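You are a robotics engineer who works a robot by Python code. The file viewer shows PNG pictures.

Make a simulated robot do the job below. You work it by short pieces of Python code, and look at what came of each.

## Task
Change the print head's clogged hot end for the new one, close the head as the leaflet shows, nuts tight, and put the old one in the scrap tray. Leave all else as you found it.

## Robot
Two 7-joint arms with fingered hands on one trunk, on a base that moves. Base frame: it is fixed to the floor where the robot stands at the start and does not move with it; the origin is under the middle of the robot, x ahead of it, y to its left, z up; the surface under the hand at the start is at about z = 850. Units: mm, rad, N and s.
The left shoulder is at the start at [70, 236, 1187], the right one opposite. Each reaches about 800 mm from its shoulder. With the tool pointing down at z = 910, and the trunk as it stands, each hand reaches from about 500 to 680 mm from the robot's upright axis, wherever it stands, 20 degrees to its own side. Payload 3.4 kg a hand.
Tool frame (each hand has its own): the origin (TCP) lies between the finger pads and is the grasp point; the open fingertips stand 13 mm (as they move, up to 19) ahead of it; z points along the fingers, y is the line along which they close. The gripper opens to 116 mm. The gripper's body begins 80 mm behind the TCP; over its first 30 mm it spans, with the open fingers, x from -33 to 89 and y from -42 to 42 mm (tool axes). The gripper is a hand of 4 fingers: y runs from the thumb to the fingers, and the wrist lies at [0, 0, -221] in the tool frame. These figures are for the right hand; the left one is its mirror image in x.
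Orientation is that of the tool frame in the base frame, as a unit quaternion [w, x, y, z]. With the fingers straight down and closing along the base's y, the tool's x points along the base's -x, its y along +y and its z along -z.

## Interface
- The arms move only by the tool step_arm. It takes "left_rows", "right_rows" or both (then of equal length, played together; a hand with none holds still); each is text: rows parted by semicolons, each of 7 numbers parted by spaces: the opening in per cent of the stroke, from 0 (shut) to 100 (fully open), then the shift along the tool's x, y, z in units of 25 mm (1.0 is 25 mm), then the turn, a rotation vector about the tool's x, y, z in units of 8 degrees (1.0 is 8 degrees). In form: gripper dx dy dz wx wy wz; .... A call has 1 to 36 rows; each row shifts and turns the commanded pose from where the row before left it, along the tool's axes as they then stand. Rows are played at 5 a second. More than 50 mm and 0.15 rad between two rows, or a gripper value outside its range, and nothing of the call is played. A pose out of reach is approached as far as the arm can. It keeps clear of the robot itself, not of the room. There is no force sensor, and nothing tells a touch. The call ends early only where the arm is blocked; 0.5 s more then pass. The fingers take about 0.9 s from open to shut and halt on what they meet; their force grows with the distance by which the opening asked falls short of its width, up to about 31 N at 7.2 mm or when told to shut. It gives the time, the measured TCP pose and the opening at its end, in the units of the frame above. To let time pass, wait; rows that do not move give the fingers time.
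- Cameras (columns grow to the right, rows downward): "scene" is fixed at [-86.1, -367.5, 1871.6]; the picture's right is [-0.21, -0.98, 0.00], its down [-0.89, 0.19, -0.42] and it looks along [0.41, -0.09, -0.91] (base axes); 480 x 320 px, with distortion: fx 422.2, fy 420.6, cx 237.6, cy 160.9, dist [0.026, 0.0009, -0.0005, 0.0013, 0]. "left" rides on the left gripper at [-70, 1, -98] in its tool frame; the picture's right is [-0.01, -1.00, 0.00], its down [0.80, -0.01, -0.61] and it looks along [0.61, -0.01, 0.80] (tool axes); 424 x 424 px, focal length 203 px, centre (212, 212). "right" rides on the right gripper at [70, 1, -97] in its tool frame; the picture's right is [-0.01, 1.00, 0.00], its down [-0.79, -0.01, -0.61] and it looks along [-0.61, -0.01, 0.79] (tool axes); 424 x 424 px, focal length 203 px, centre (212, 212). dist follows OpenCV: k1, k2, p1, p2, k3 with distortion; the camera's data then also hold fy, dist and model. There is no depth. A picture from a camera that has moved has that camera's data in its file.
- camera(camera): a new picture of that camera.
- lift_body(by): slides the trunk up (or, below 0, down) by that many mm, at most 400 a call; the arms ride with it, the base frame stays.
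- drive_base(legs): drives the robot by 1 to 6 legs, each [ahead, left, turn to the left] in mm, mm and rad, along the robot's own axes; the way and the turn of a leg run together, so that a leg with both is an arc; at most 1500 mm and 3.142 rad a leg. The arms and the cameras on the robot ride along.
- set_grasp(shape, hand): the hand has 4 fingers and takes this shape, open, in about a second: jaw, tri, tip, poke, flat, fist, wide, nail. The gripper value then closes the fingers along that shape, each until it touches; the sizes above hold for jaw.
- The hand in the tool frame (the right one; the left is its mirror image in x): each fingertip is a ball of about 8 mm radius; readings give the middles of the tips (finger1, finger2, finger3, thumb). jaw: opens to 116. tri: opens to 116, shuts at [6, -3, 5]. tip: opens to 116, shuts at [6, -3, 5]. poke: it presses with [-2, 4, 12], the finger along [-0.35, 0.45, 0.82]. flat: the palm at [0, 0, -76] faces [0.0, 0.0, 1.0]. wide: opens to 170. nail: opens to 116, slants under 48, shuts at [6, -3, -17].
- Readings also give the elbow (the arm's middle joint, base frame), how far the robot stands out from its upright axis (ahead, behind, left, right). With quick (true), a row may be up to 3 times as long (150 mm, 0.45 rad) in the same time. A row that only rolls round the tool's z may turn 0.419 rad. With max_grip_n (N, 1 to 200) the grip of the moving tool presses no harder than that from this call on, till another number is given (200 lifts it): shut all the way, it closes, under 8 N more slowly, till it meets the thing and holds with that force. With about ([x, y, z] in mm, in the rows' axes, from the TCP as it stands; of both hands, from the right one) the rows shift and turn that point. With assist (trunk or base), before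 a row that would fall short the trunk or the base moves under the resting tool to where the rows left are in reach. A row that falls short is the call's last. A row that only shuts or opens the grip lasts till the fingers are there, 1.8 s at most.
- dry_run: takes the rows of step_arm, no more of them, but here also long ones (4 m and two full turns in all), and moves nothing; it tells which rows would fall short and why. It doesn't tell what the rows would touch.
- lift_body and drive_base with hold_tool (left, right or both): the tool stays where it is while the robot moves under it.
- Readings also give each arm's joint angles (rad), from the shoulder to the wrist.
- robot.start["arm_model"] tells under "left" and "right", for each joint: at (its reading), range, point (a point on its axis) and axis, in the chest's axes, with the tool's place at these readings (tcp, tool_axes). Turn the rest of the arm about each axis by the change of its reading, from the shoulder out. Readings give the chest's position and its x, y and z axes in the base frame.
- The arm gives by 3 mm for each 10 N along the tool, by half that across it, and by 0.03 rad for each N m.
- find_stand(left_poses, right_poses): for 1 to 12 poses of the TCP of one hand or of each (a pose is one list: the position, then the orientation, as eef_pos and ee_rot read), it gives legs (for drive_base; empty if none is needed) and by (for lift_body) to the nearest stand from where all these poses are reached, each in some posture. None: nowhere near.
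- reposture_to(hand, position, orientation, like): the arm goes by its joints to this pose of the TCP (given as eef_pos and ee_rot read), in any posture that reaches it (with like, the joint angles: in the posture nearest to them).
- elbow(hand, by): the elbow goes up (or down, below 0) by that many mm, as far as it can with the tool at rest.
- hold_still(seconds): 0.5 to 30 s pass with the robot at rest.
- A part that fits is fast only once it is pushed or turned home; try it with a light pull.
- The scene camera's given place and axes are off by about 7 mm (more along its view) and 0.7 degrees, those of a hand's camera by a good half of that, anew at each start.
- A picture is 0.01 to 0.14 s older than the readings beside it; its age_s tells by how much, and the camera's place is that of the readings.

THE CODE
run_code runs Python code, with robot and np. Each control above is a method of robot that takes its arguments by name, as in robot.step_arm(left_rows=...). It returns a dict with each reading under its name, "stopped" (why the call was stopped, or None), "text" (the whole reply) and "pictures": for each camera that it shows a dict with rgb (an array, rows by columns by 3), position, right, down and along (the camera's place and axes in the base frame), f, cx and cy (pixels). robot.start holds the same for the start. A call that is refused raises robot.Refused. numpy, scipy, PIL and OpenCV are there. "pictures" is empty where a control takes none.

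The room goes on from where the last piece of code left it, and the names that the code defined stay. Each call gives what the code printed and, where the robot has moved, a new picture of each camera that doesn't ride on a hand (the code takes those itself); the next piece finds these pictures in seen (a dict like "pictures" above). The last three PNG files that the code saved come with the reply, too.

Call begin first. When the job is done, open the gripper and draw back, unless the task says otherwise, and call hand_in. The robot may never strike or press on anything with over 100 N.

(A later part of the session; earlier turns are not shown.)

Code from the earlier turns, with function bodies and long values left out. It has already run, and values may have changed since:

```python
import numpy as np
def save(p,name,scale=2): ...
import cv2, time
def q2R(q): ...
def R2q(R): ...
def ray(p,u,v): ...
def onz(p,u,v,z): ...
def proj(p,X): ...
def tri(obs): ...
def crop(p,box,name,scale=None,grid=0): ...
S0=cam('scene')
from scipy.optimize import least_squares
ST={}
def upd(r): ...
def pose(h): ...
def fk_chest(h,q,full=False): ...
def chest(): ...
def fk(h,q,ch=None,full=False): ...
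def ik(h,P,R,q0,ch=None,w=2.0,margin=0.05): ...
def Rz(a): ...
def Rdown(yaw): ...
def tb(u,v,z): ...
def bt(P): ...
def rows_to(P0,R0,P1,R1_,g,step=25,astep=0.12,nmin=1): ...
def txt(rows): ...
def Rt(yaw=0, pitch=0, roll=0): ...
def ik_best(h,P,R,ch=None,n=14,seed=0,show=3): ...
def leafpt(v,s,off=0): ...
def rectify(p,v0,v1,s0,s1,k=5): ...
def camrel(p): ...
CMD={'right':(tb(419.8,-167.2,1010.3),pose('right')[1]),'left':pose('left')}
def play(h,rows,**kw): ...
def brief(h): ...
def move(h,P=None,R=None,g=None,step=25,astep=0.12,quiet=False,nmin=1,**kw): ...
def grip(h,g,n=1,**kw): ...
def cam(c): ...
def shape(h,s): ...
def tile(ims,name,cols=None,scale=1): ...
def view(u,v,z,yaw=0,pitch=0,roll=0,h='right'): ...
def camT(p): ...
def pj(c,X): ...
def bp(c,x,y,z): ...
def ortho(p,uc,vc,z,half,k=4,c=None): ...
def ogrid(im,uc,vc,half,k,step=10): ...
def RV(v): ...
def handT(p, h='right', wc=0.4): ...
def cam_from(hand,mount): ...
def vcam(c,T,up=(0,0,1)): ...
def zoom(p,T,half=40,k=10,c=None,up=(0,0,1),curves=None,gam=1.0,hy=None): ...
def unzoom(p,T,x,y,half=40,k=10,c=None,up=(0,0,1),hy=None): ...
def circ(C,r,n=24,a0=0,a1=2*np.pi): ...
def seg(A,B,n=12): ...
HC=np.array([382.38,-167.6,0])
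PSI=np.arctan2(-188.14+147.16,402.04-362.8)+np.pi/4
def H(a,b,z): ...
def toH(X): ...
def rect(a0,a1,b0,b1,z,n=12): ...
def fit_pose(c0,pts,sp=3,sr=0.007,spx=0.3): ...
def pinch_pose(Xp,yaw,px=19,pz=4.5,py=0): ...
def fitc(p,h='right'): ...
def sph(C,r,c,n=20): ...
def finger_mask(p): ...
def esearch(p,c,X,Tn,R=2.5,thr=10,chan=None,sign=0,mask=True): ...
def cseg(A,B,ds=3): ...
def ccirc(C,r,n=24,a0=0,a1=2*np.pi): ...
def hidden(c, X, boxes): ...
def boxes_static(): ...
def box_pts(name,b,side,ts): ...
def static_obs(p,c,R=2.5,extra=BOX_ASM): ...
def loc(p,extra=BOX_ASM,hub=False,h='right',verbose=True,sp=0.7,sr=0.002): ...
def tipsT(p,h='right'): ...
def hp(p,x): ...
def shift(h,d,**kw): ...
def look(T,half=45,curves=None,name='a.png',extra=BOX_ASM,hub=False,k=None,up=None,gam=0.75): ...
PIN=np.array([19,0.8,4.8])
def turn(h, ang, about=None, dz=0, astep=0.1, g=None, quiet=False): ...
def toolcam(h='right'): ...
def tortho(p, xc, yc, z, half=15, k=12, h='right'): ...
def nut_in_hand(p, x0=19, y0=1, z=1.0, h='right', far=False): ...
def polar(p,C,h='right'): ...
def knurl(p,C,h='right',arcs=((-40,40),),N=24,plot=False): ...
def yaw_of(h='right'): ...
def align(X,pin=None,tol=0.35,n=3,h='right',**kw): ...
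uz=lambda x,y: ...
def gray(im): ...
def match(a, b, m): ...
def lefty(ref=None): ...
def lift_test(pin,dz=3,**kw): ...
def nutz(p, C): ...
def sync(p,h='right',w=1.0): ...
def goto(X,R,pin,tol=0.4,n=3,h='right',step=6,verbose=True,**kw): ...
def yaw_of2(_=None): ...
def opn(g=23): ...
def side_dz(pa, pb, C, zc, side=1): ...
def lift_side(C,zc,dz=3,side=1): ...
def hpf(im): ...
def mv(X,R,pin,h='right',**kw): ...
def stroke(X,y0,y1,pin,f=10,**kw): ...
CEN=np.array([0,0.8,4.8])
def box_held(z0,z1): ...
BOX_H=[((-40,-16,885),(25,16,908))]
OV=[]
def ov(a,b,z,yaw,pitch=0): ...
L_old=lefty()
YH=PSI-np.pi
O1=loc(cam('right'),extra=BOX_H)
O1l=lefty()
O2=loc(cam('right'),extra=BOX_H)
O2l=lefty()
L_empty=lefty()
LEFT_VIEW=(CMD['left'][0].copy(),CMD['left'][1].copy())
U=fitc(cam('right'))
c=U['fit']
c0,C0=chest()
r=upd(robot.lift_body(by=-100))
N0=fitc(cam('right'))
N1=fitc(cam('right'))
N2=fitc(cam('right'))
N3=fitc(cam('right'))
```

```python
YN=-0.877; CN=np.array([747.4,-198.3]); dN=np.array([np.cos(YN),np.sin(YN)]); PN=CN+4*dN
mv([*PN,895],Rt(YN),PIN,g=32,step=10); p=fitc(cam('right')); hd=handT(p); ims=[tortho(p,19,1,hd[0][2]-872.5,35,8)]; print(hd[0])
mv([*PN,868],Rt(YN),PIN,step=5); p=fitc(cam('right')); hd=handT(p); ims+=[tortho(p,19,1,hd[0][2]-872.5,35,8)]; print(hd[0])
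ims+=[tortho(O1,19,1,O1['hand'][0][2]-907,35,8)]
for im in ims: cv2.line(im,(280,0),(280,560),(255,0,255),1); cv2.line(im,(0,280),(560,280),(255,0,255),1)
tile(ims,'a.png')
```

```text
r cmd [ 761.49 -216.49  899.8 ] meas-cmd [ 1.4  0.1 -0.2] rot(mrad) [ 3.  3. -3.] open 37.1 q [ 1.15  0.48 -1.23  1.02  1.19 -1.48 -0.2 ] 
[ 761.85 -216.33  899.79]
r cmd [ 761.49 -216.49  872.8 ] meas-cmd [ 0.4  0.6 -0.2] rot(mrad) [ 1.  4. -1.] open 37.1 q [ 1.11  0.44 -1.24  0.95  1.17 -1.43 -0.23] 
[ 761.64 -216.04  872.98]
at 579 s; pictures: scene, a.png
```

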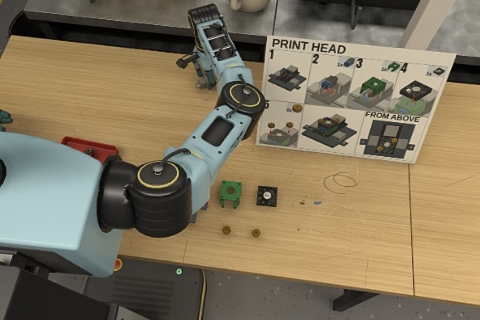

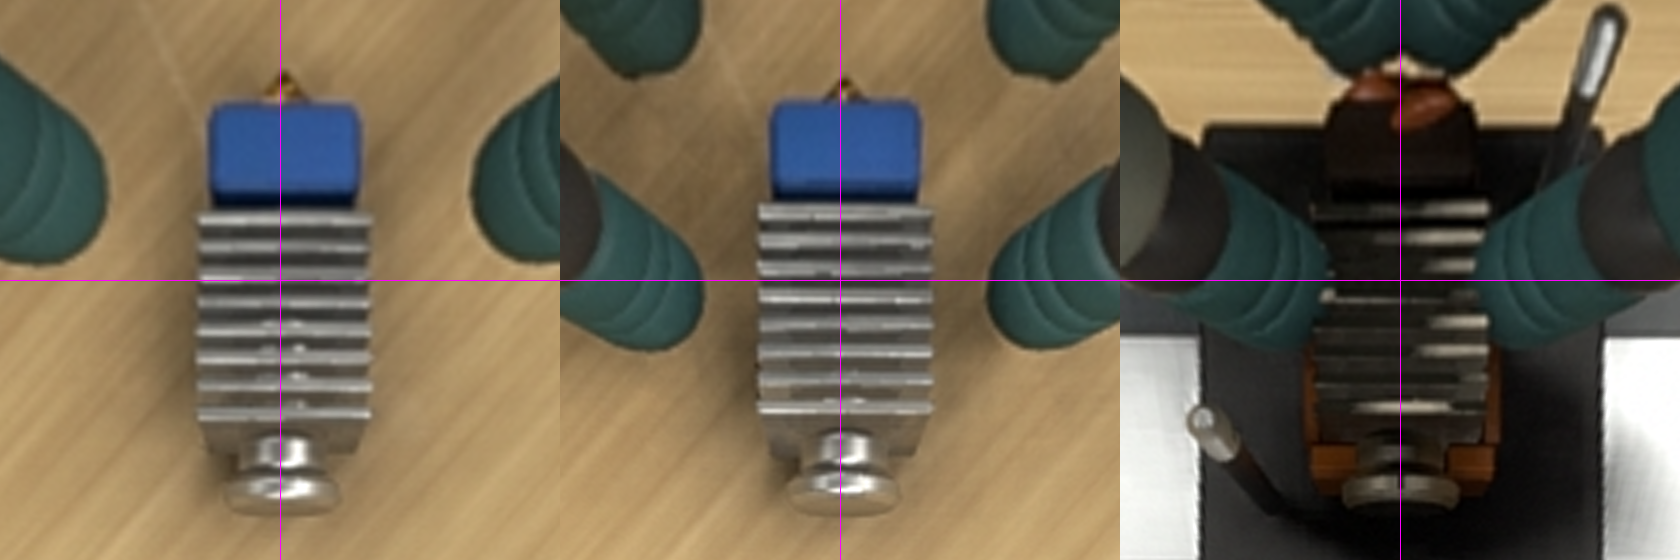

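```python
play('right',[np.zeros(7)]*6,max_grip_n=15); brief('right'); print(ST['right_fingertips'])
N4=fitc(cam('right'))
shift('right',[0,0,20],step=5); N5=fitc(cam('right'))
mv([700,-200,940],Rt(YN),PIN,step=15)
r=upd(robot.lift_body(by=100)); print(r['stopped'],ST['chest position'])
r=upd(robot.drive_base(legs=[[-172,0,0]])); print(r['stopped'],ST['robot x, y, heading'])
for h in('left','right'): CMD[h]=pose(h); brief(h)
N6=fitc(cam('right'))
ims=[tortho(p,19,1,0.4,35,8) for p in (N4,N5,N6)]
for im in ims: cv2.line(im,(280,0),(280,560),(255,0,255),1); cv2.line(im,(0,280),(560,280),(255,0,255),1)
tile(ims,'a.png')
```

```text
r cmd [ 761.49 -216.49  872.8 ] meas-cmd [ 0.5  0.9 -0.4] rot(mrad) [ 1.  4. -1.] open 16.3 q [ 1.11  0.44 -1.24  0.95  1.17 -1.43 -0.23] 
[[20.1, 15.9, 4.3], [-19.0, 8.0, 2.8], [-19.0, -2.4, 1.9], [18.9, -17.1, 5.0]]
r cmd [ 761.49 -216.49  892.8 ] meas-cmd [-0.   1.1  1.2] rot(mrad) [ 3.  3. -1.] open 16.3 q [ 1.13  0.47 -1.22  1.01  1.17 -1.48 -0.2 ] 
r cmd [ 711.53 -215.12  944.8 ] meas-cmd [-0.5 -0.3 -0.5] rot(mrad) [ 2.  1. -3.] open 16.3 q [ 1.14  0.69 -1.21  1.45  1.24 -1.59 -0.  ] 
None [168.7, -57.4, 1356.2]
None [2.5, -1.1, -0.326]
l cmd [ 303.06  227.17 1107.2 ] meas-cmd [0. 0. 0.] rot(mrad) [0. 0. 0.] open 7.4 q [ 0.3   1.69 -1.02  2.01 -0.16  1.06 -2.23] 
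r cmd [ 539.52 -213.91 1044.7 ] meas-cmd [0. 0. 0.] rot(mrad) [0. 0. 0.] open 16.3 q [ 1.14  0.69 -1.22  1.44  1.24 -1.59 -0.  ]
at 588 s; pictures: scene, a.png
```

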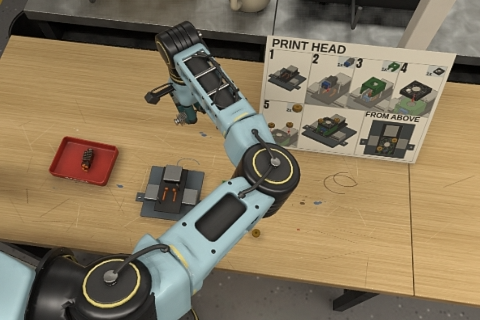

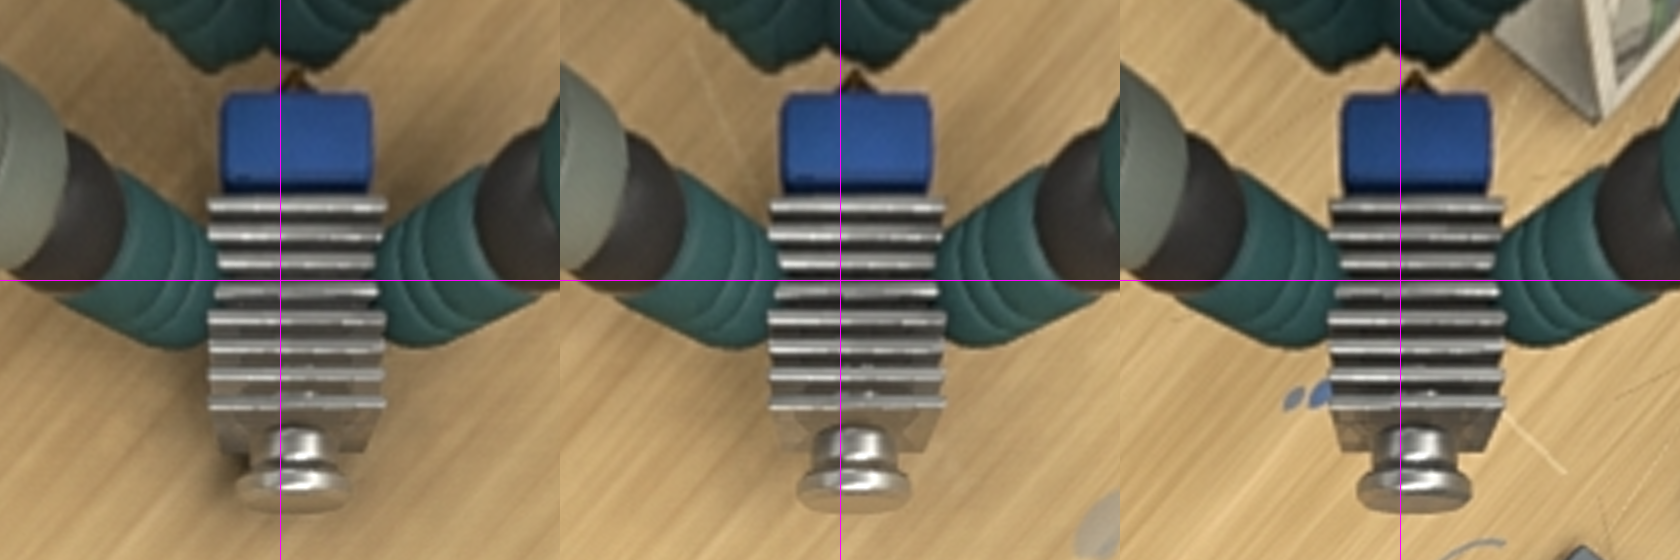

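```python
HE=np.array([22.6,-1.1,-1.0])   # middle of the heat sink's top face, tool frame
mv(H(0,0,975),Rt(YH),HE,step=20)
move('left',tb(310,60,1040),LEFT_VIEW[1]); move('left',LEFT_VIEW[0]+tb(0,-3,-1),LEFT_VIEW[1],step=15)
ANCH=[H(-50,70,857),H(0,82,853),H(-9,64,877),H(29,64,877),H(-40,32,884),H(35,20,909),H(35,20,886),H(-9,32,880),H(29,32,880)]
def lefty(ref=None,anch=None,c0=None,verbose=False):
    p=cam('left'); ref=ref or LREF; c=c0 or CLN; pts=[]
    for T in anch or ANCH:
        m=pj(c,T)
        if min(m)<12 or max(m)>412: continue
        a=zoom(ref,T,12,5,c=ref['fit']); b=zoom(p,T,12,5,c=c); d,sc=match(gray(a),gray(b),25)
        if sc>0.8 and np.abs(d).max()<24: pts.append((T,unzoom(p,T,59.5+d[0],59.5+d[1],12,5,c=c)))
    def f(x):
        cc=(c[0]+x[:3],RV(x[3:])@c[1]); return np.concatenate([(pj(cc,X)-o)/0.2 for X,o in pts]+[x[:3]/1.5,x[3:]/0.003])
    s=least_squares(f,np.zeros(6),loss='soft_l1',x_scale=[1,1,1,.005,.005,.005]); p['fit']=(c[0]+s.x[:3],RV(s.x[3:])@c[1])
    if verbose: print(len(pts),s.x[:3],s.x[3:]*1000,np.round(s.fun[:-6]*0.2,1))
    return p
LREF=L_empty; CLN=L_empty['fit']
pl=lefty(verbose=True); CLN=pl['fit']; pl=lefty(verbose=True); CLN=pl['fit']
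BOX_HH=[((-42,-14,905),(25,14,960))]
p=goto(H(-0.2,0,945),Rt(YH),HE,extra=BOX_HH)
p=goto(H(-0.2,0,925.5),Rt(YH),HE,extra=BOX_HH,step=4); pl=lefty(verbose=True)
tile([zoom(pl,H(0,0,905),35,8,gam=0.6),zoom(O2l,H(0,0,905),35,8,gam=0.6),zoom(p,H(5,0,905),35,8,up=(-1,0,0),gam=0.7),zoom(O2,H(5,0,905),35,8,up=(-1,0,0),gam=0.7)],'a.png',2)
```

```text
r cmd [ 359.85 -168.2   974.  ] meas-cmd [ 0.8 -0.5 -0. ] rot(mrad) [-7.  3. -2.] open 16.3 q [ 0.61  0.87 -1.09  2.12  0.93 -1.61  2.69] 
l cmd [ 310.   60. 1040.] meas-cmd [3.2 1.3 0.3] rot(mrad) [1. 4. 1.] open 7.4 q [ 0.35  1.16 -1.12  2.05 -0.65  0.62 -1.88] 
l cmd [324. -43. 961.] meas-cmd [ 3.  -2.2  1.3] rot(mrad) [-1.  4. -1.] open 7.4 q [ 0.42  0.72 -1.28  1.71 -0.81  0.52 -1.86] 
9 [ 1.65 -2.05  1.6 ] [-1.26 -1.72 -0.29] [ 0.1 -0.1 -0.  -0.1 -0.  -0.   0.   0.   0.   0.1  0.   0.2 -0.1 -0.1  0.1  0.2 -0.1 -0.1]
9 [0.01 0.05 0.05] [ 0.01  0.07 -0.01] [ 0.1 -0.1 -0.  -0.1 -0.  -0.  -0.   0.   0.   0.1  0.   0.2 -0.  -0.1  0.1  0.2 -0.1 -0.1]
goto err [-0.4   1.16  0.29] [ 2. -2. -0.]
goto err [ 0.76 -0.29 -0.1 ] [-5. -1.  0.]
9 [ 0.25  0.13 -0.23] [ 0.35  1.01 -0.92] [ 0.1  0.  -0.2 -0.1  0.3 -0.1 -0.1  0.  -0.1  0.  -0.  -0.1 -0.1 -0.   0.2  0.   0.1  0.2]
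at 602 s; pictures: scene, a.png
```

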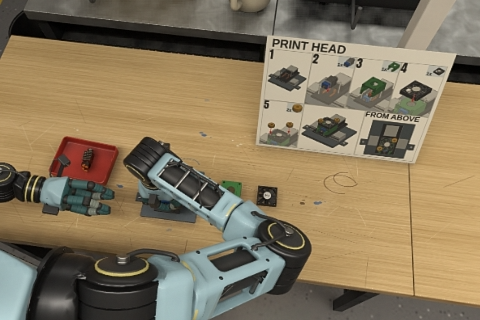

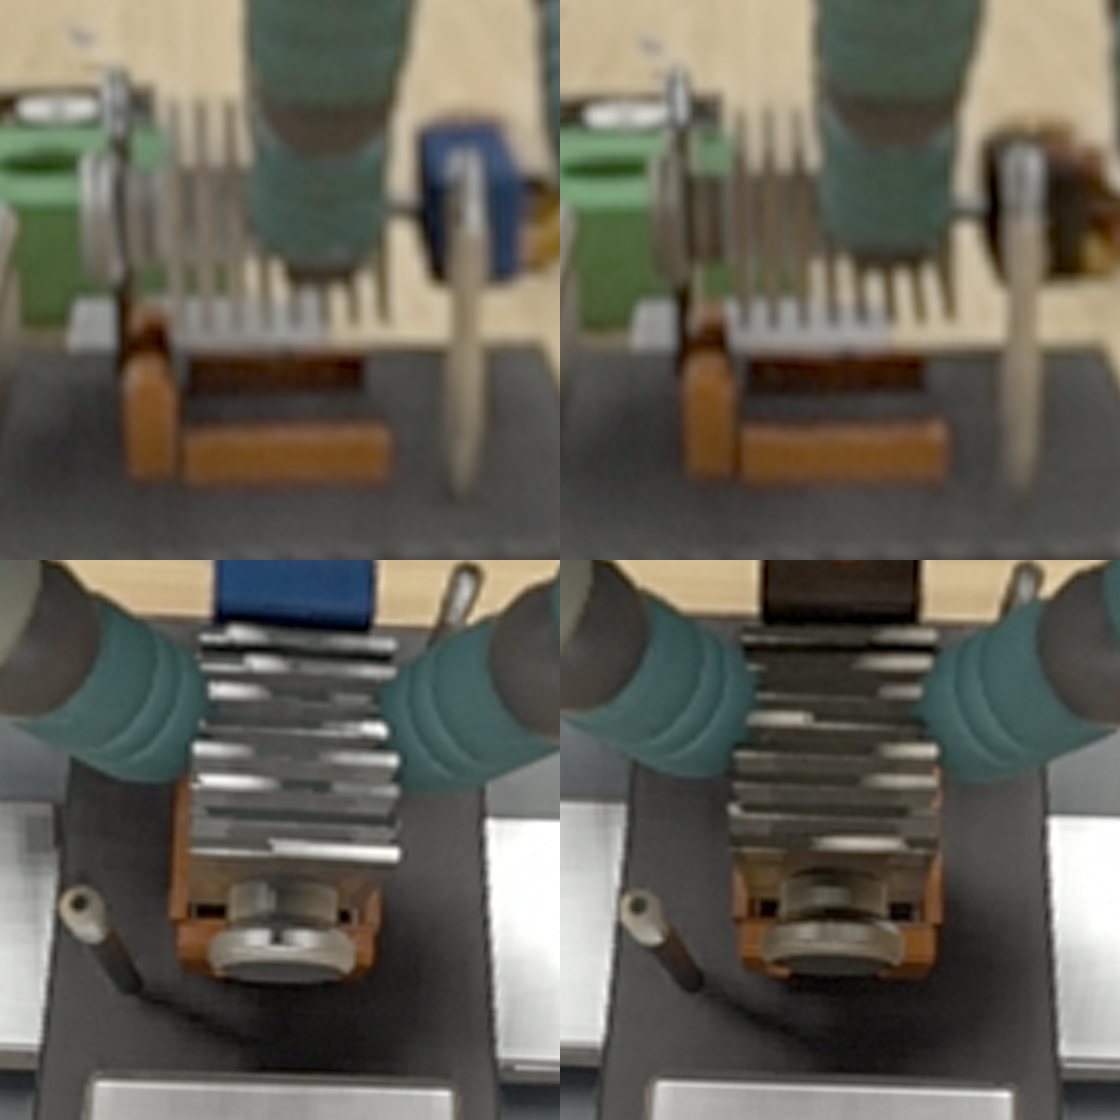

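```python
ims=[tortho(q,22,0,-1,32,10) for q in (N6,p)]
for im in ims: cv2.line(im,(320,0),(320,640),(255,0,255),1); cv2.line(im,(0,320),(640,320),(255,0,255),1)
tile(ims,'a.png'); print(ST['right_fingertips'],N6['tips'])
```

```text
[[18.9, 14.0, 3.7], [-19.0, 8.0, 2.8], [-20.1, -1.2, 2.1], [18.5, -17.6, 3.4]] [[ 20.1  15.9   4.3]
 [-19.    8.    2.8]
 [-19.   -2.4   1.9]
 [ 18.7 -18.3   3.7]]
at 602 s; pictures: a.png
```

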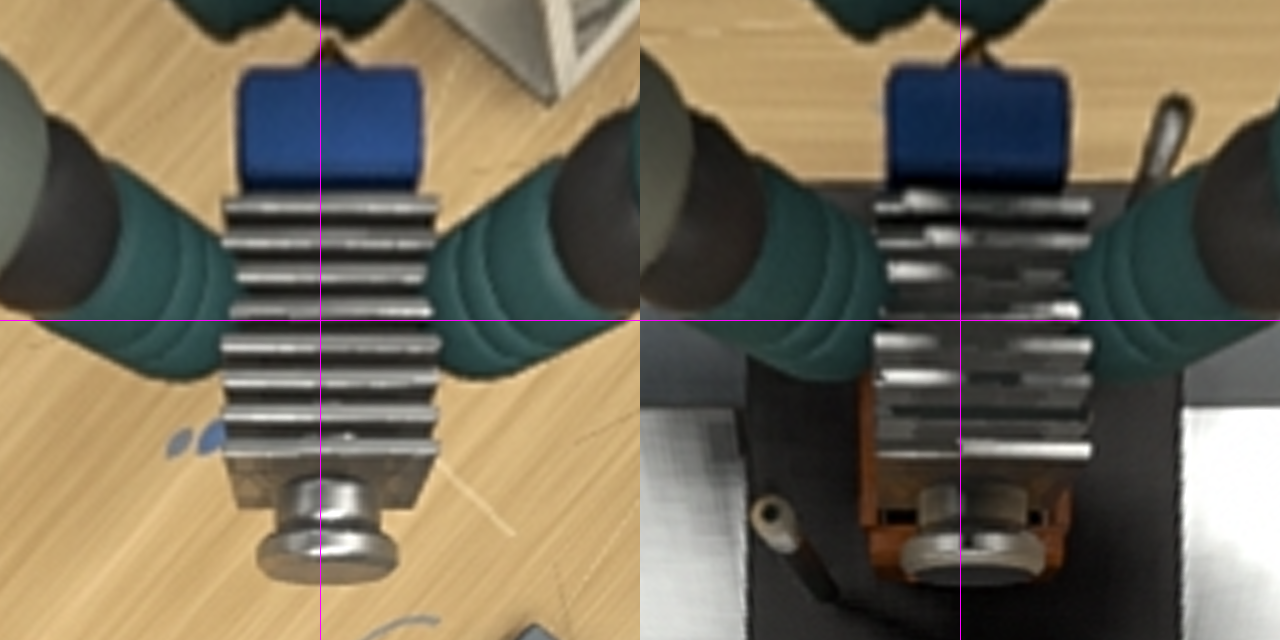

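```python
HE=np.array([22.6,-2.2,-1.0])
BOX_HH=[((-42,-14,885),(25,14,940))]
p=goto(H(-0.3,0,921.5),Rt(YH),HE,extra=BOX_HH,step=2,n=4,tol=0.35); pl=lefty()
ims=[zoom(pl,H(5,0,900),28,9,gam=0.6),zoom(p,H(8,0,900),28,9,up=(-1,0,0),gam=0.7)]
shift('right',[0,0,-5.5],step=1.4); p=loc(cam('right'),extra=BOX_HH); print(toH(hp(p,HE))); pl=lefty()
ims+=[zoom(pl,H(5,0,900),28,9,gam=0.6),zoom(p,H(8,0,900),28,9,up=(-1,0,0),gam=0.7)]
tile(ims,'a.png',2)
```

```text
goto err [ 0.24  0.28 -0.15] [-4.  1.  0.]
r cmd [ 359.52 -169.29  915.  ] meas-cmd [-1.4  0.1 -2. ] rot(mrad) [-2.  2. -1.] open 15.5 q [ 0.53  0.83 -1.14  1.99  0.81 -1.48  2.65] 
loc n 112 inl 102 hand [ 359.13 -168.18  913.96] -cmd [-0.39  1.11 -1.04] rot [-3.5  0.7 -0.3]
[ -0.72   1.1  914.94]
at 606 s; pictures: scene, a.png
```

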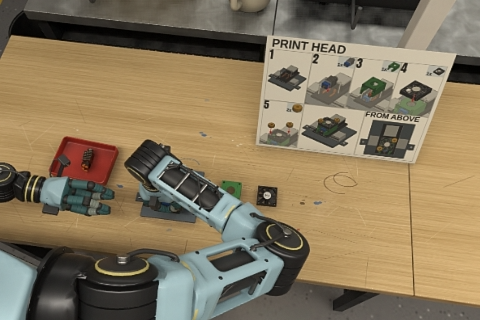

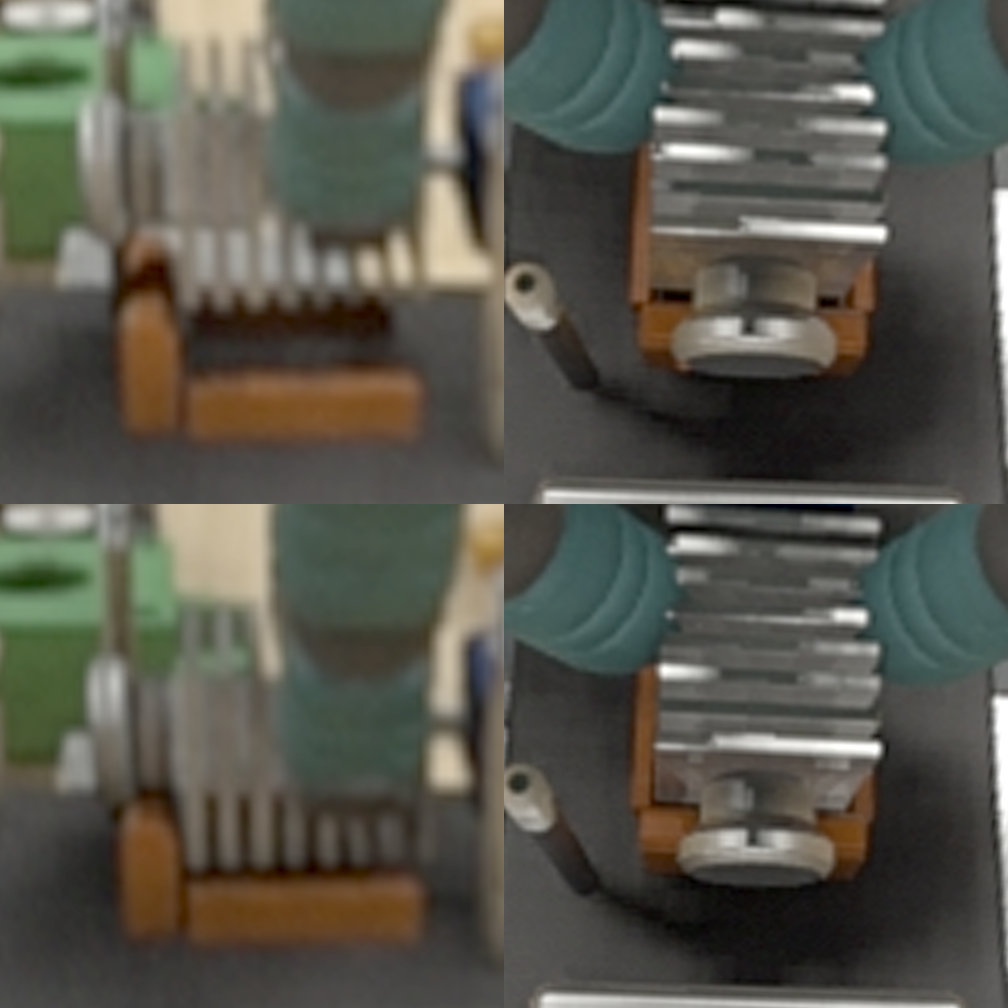

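```python
shift('right',[0.3,-0.9,0]); p=loc(cam('right'),extra=BOX_HH); print(toH(hp(p,HE)))
ims=[]
for dz in (-4,-4,-1.2):
    shift('right',[0,0,dz],step=1.0); p=loc(cam('right'),extra=BOX_HH); print(toH(hp(p,HE))); pl=lefty()
    ims+=[zoom(pl,H(0,0,900),32,7,gam=0.6),zoom(p,H(5,0,900),32,7,up=(-1,0,0),gam=0.7)]
ims+=[zoom(O1l,H(0,0,900),32,7,gam=0.6),zoom(O1,H(5,0,900),32,7,up=(-1,0,0),gam=0.7)]
tile(ims[0::2]+ims[1::2],'a.png',4)
```

```text
r cmd [ 359.82 -170.19  915.  ] meas-cmd [-2.   1.7 -1.4] rot(mrad) [-2.  2. -1.] open 15.5 q [ 0.53  0.83 -1.14  1.99  0.81 -1.48  2.65] 
loc n 111 inl 102 hand [ 358.9  -168.61  914.48] -cmd [-0.92  1.58 -0.52] rot [-3.3 -0.   0.1]
[ -0.94   0.67 915.48]
r cmd [ 359.82 -170.19  911.  ] meas-cmd [-0.9 -0.4  0.1] rot(mrad) [-2. -0. -1.] open 15.5 q [ 0.55  0.83 -1.17  1.98  0.81 -1.45  2.65] 
loc n 116 inl 100 hand [ 359.36 -169.31  911.06] -cmd [-0.46  0.87  0.06] rot [-3.9 -0.5 -0.4]
[ -0.46  -0.03 912.07]
r cmd [ 359.82 -170.19  907.  ] meas-cmd [-1.   1.5  1.2] rot(mrad) [-6. -3.  1.] open 15.5 q [ 0.54  0.83 -1.17  1.97  0.81 -1.45  2.65] 
loc n 112 inl 105 hand [ 359.41 -168.85  909.77] -cmd [-0.41  1.34  2.77] rot [-4.8 -3.5  0.5]
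[ -0.43   0.45 910.84]
r cmd [ 359.82 -170.19  905.8 ] meas-cmd [-1.2  1.2  3.1] rot(mrad) [-5. -5.  1.] open 15.6 q [ 0.54  0.83 -1.17  1.97  0.81 -1.45  2.65] 
loc n 113 inl 103 hand [ 359.49 -168.57  908.97] -cmd [-0.34  1.62  3.17] rot [-5.  -4.7  1.1]
[ -0.36   0.75 910.07]
at 609 s; pictures: scene, a.png
```

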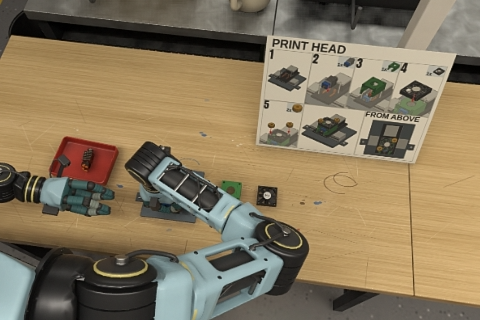

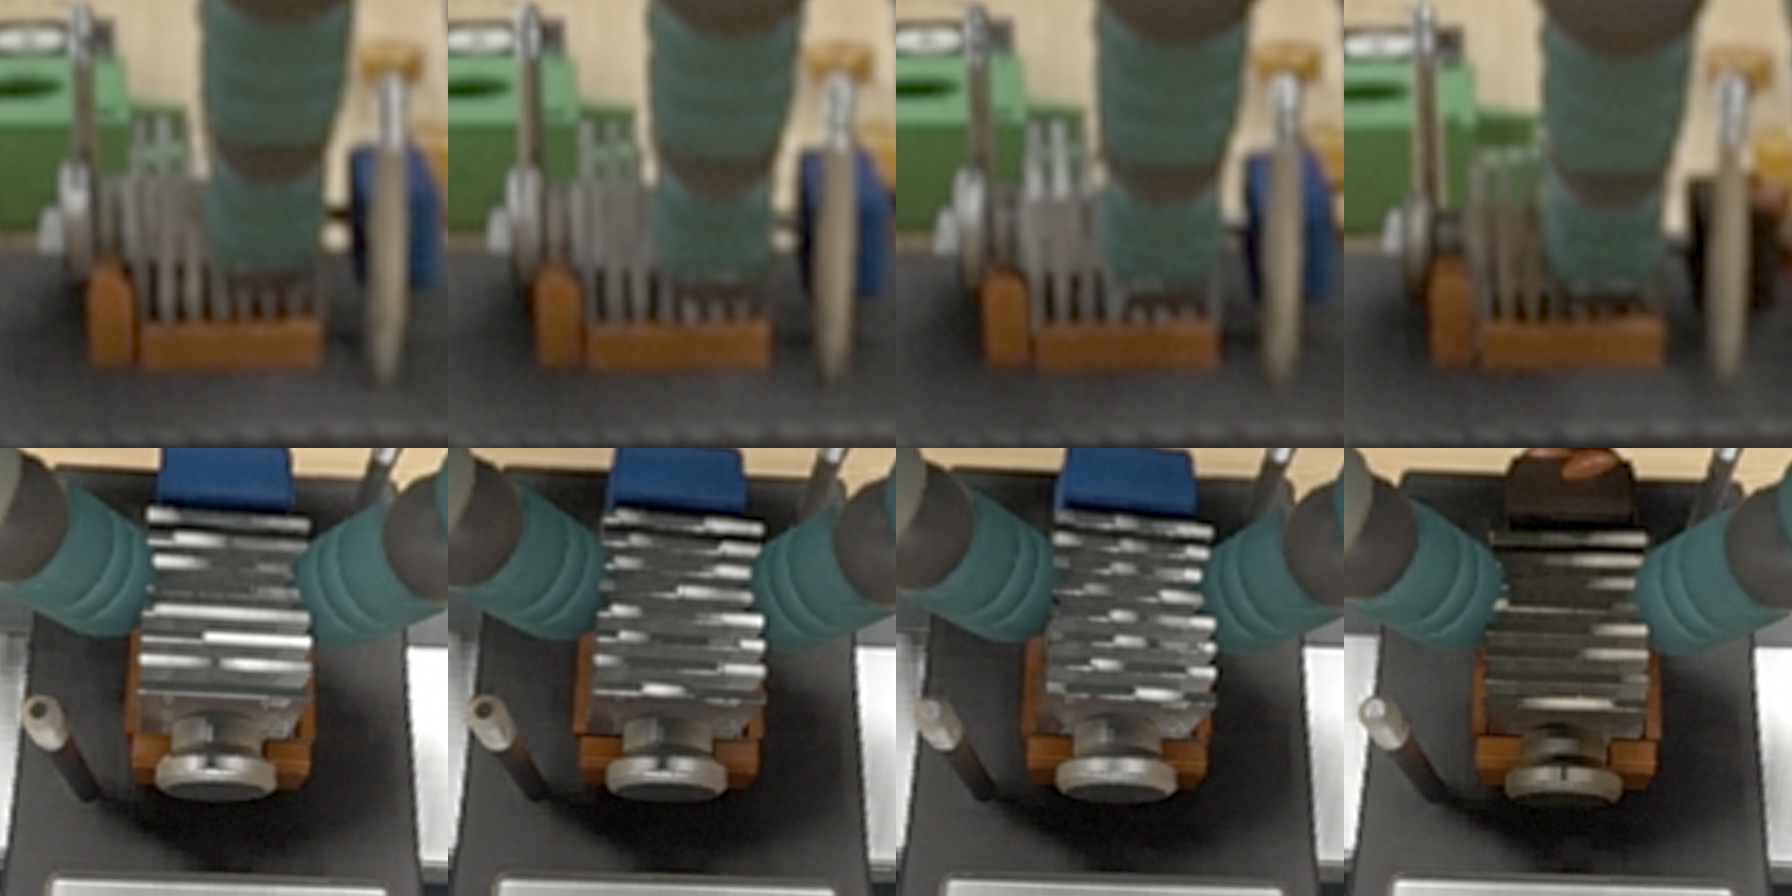

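```python
Pst=p
shift('right',[0,0,4.5],step=1.5); p=loc(cam('right'),extra=BOX_HH); print(toH(hp(p,HE)))
def hortho(p,a,b,z,half,k,gam=0.7):
    n=int(2*half*k); g=(np.arange(n)-(n-1)/2)/k; A,B=np.meshgrid(a-g,b-g,indexing='ij')
    X=HC+np.stack([A,B,np.full_like(A,z)],-1)@Rz(PSI).T; m=pj(camT(p),X).astype(np.float32)
    im=cv2.remap(p['rgb'],m[...,0],m[...,1],cv2.INTER_CUBIC); return (255*(im/255.)**gam).astype(np.uint8)
def cross(im):
    im=im.copy(); h,w=im.shape[:2]; cv2.line(im,(w//2,0),(w//2,h),(255,0,255),1); cv2.line(im,(0,h//2),(w,h//2),(255,0,255),1); return im
tile([cross(tortho(q,22,0,-1,32,9)) for q in (Pst,p)]+[cross(hortho(q,8,0,890,24,12)) for q in (Pst,p)],'a.png',2); print(ST['right_fingertips'])
```

```text
r cmd [ 359.82 -170.19  910.3 ] meas-cmd [-1.4  0.8  0. ] rot(mrad) [-2. -0.  1.] open 15.5 q [ 0.54  0.83 -1.17  1.98  0.81 -1.46  2.65] 
loc n 113 inl 100 hand [ 359.61 -169.11  911.02] -cmd [-0.21  1.08  0.72] rot [-3.6 -1.9  0.6]
[ -0.22   0.2  912.06]
[[18.5, 14.7, 3.9], [-19.0, 8.0, 2.8], [-19.2, -1.7, 1.9], [19.6, -16.9, 4.5]]
at 610 s; pictures: scene, a.png
```

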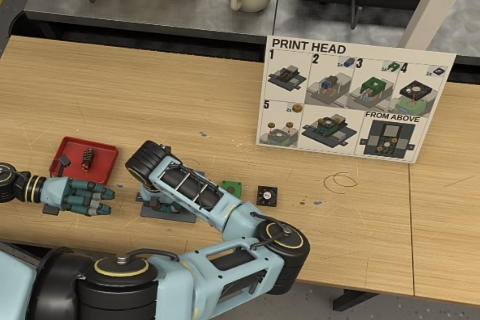

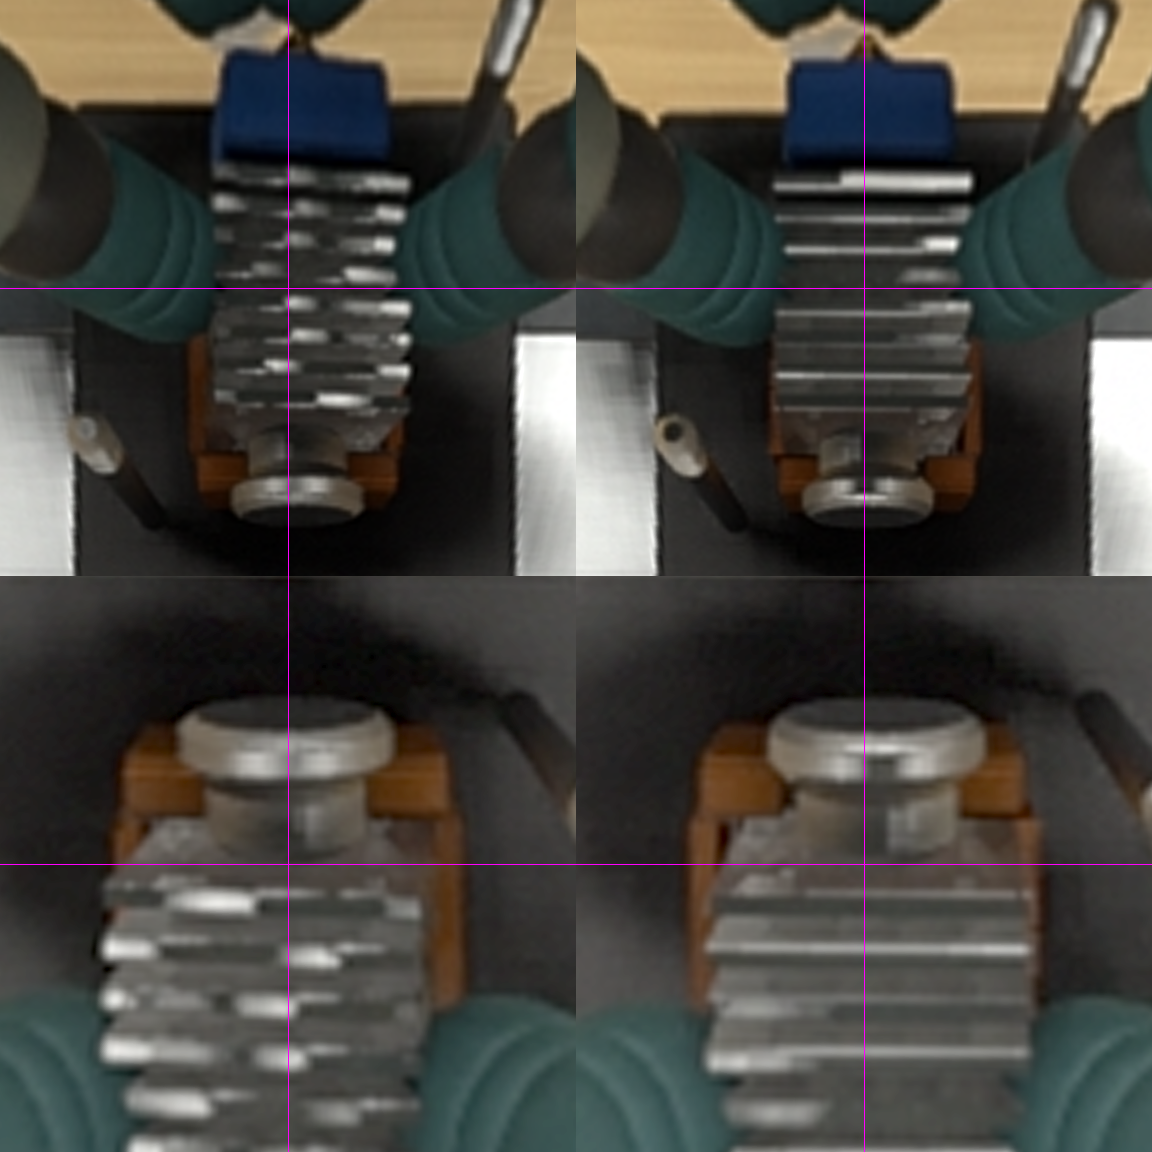

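```python
shift('right',[0,0,1.5],step=1.5); shift('right',[0,1.3,0]); p=loc(cam('right'),extra=BOX_HH); print(toH(hp(p,HE)))
tile([cross(tortho(p,22,0,-1,32,9)),cross(hortho(p,8,0,891,24,12))],'a.png',2)
```

```text
r cmd [ 359.82 -170.19  911.8 ] meas-cmd [-1.4  0.9 -1.3] rot(mrad) [-2. -2.  1.] open 15.5 q [ 0.54  0.83 -1.17  1.98  0.81 -1.46  2.65] 
r cmd [ 359.82 -168.89  911.8 ] meas-cmd [-1.5 -0.1 -1.3] rot(mrad) [-4. -1.  1.] open 15.5 q [ 0.54  0.83 -1.17  1.98  0.81 -1.46  2.65] 
loc n 114 inl 105 hand [ 359.52 -168.75  911.42] -cmd [-0.3   0.14 -0.38] rot [-5.  -1.  -0.5]
[ -0.32   0.54 912.43]
at 611 s; pictures: scene, a.png
```

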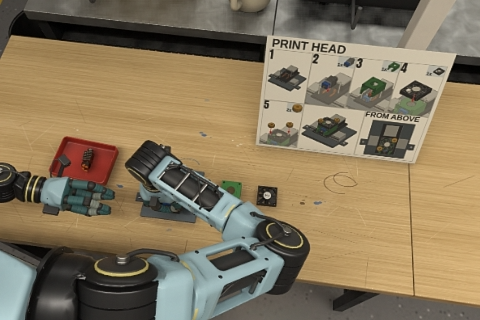

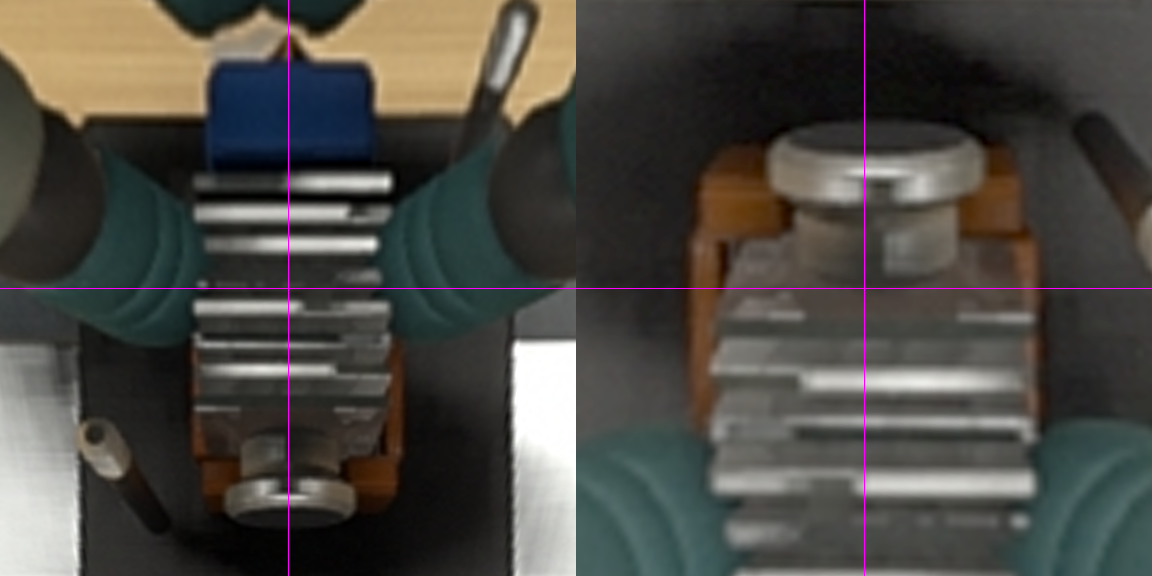

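```python
shift('right',[0,0.0,2],step=2); shift('right',[0,1.1,0]); p=loc(cam('right'),extra=BOX_HH); print(toH(hp(p,HE)))
tile([cross(tortho(p,22,0,-1,32,9)),cross(hortho(p,8,0,hp(p,HE)[2]-22,24,12))],'a.png',2)
```

```text
r cmd [ 359.82 -168.89  913.8 ] meas-cmd [-0.6  0.2 -0.3] rot(mrad) [-2.  2.  1.] open 15.5 q [ 0.55  0.83 -1.16  1.98  0.81 -1.46  2.66] 
r cmd [ 359.82 -167.79  913.8 ] meas-cmd [-0.8 -0.4 -0.5] rot(mrad) [-2.  2.  1.] open 15.5 q [ 0.55  0.83 -1.16  1.98  0.81 -1.46  2.66] 
loc n 113 inl 103 hand [ 359.16 -167.36  912.78] -cmd [-0.66  0.43 -1.02] rot [-3.4  0.5  0.6]
[ -0.71   1.94 913.76]
at 612 s; pictures: scene, a.png
```

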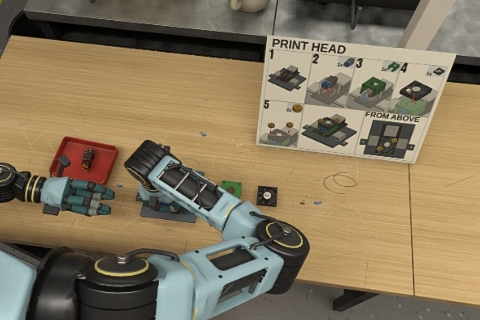

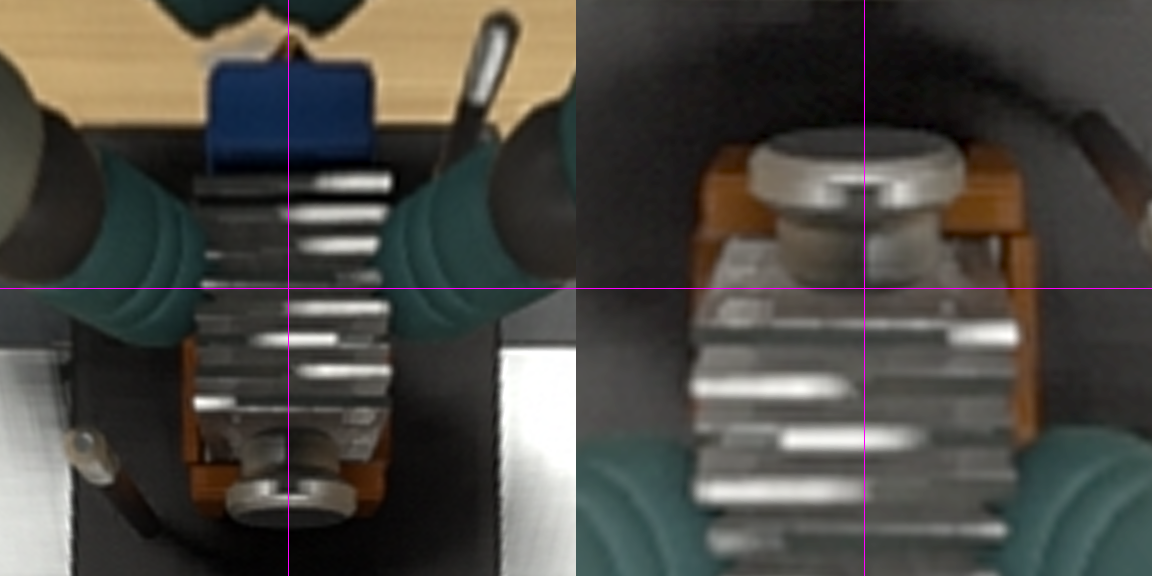

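```python
ims=[]
for d in ([0.2,-0.4,-2],[0,0,-2],[0,0,-2],[0,0,-1.5]):
    shift('right',d,step=1.0,quiet=True); p=loc(cam('right'),extra=BOX_HH); X=toH(hp(p,HE)); print(X)
    ims.append(cross(hortho(p,8,0,max(885,X[2]-22),24,8)))
    if p['hand'][0][2]-bt(CMD['right'][0])[2]>1.6: break
pl=lefty()
tile(ims+[zoom(pl,H(0,0,900),32,6,gam=0.6),zoom(O1l,H(0,0,900),32,6,gam=0.6)],'a.png',3)
```

```text
loc n 116 inl 103 hand [ 359.23 -168.44  911.5 ] -cmd [-0.79 -0.25 -0.3 ] rot [-3.1  0.2  0.6]
[ -0.61   0.86 912.49]
loc n 113 inl 101 hand [ 359.24 -167.93  909.69] -cmd [-0.78  0.26 -0.11] rot [-3.5 -0.3  0.3]
[ -0.61   1.37 910.69]
loc n 113 inl 102 hand [ 359.26 -167.16  908.15] -cmd [-0.76  1.02  0.35] rot [-4.1 -0.2 -0.2]
[ -0.61   2.12 909.15]
loc n 111 inl 100 hand [ 359.94 -167.13  906.27] -cmd [-0.09  1.05 -0.03] rot [-4.3  0.  -1. ]
[  0.06   2.15 907.27]
at 615 s; pictures: scene, a.png
```

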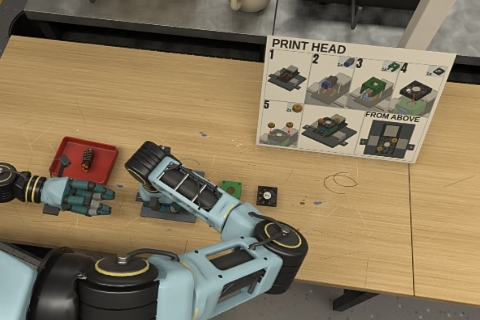

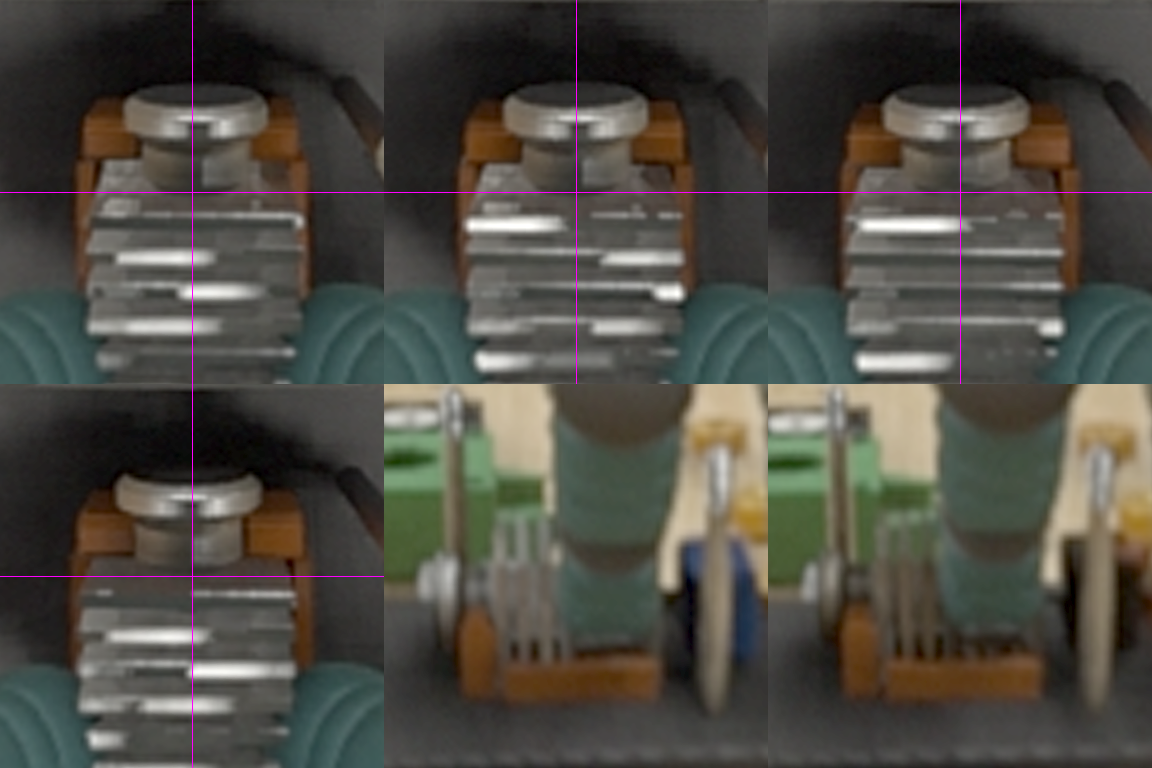

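```python
shift('right',[0,-0.3,-1.5],step=0.75); p=loc(cam('right'),extra=BOX_HH); print(toH(hp(p,HE)))
shift('right',[0,0,0.8],step=0.8,quiet=True)
play('right',[np.r_[g,np.zeros(6)] for g in (14,18,21,24,28,28)]); brief('right')
shift('right',[0,0,45],step=5)
p=loc(cam('right'),extra=BOX_H); sync(p)
mv(H(0,0,955),Rt(YH),CEN,g=70,quiet=True); q1=loc(cam('right'),extra=BOX_H)
mv(H(45,0,950),Rt(PSI),CEN,quiet=True); q0=loc(cam('right'),extra=BOX_H); pl=lefty(); sync(q0)
tile([cross(hortho(q,-5,0,907,35,7)) for q in (q0,q1)]+[zoom(pl,H(-5,0,900),35,7,gam=0.6)]+[cross(hortho(q,-5,0,907,35,7)) for q in (OV[0],OV[-1])]+[zoom(L_old,H(-5,0,900),35,7,gam=0.6)],'a.png',3)
```

```text
r cmd [ 360.02 -168.49  904.8 ] meas-cmd [-0.5 -0.9  0.3] rot(mrad) [-2. -0.  1.] open 16.0 q [ 0.54  0.82 -1.17  1.96  0.8  -1.44  2.65] 
loc n 110 inl 97 hand [ 359.94 -167.73  905.22] -cmd [-0.09  0.75  0.42] rot [-3.  -1.8  0.4]
[  0.07   1.58 906.26]
r cmd [ 360.02 -168.49  905.6 ] meas-cmd [-0.5 -1.4  0. ] rot(mrad) [-2.  2.  1.] open 33.2 q [ 0.54  0.82 -1.17  1.96  0.81 -1.45  2.65] 
r cmd [ 360.02 -168.49  950.6 ] meas-cmd [-0.2  0.5 -0.7] rot(mrad) [-2. -0.  1.] open 33.2 q [ 0.57  0.85 -1.11  2.07  0.87 -1.55  2.68] 
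loc n 131 inl 119 hand [ 359.8  -167.29  949.57] -cmd [-0.23  1.2  -1.03] rot [-3.   0.2 -0.2]
loc n 243 inl 219 hand [ 381.66 -167.27  960.55] -cmd [-0.83 -0.42  0.75] rot [-4.   2.2  0.3]
loc n 221 inl 192 hand [ 426.52 -170.57  955.42] -cmd [-0.92 -1.03  0.62] rot [-0.2  5.5 -2. ]
at 627 s; pictures: scene, a.png
```

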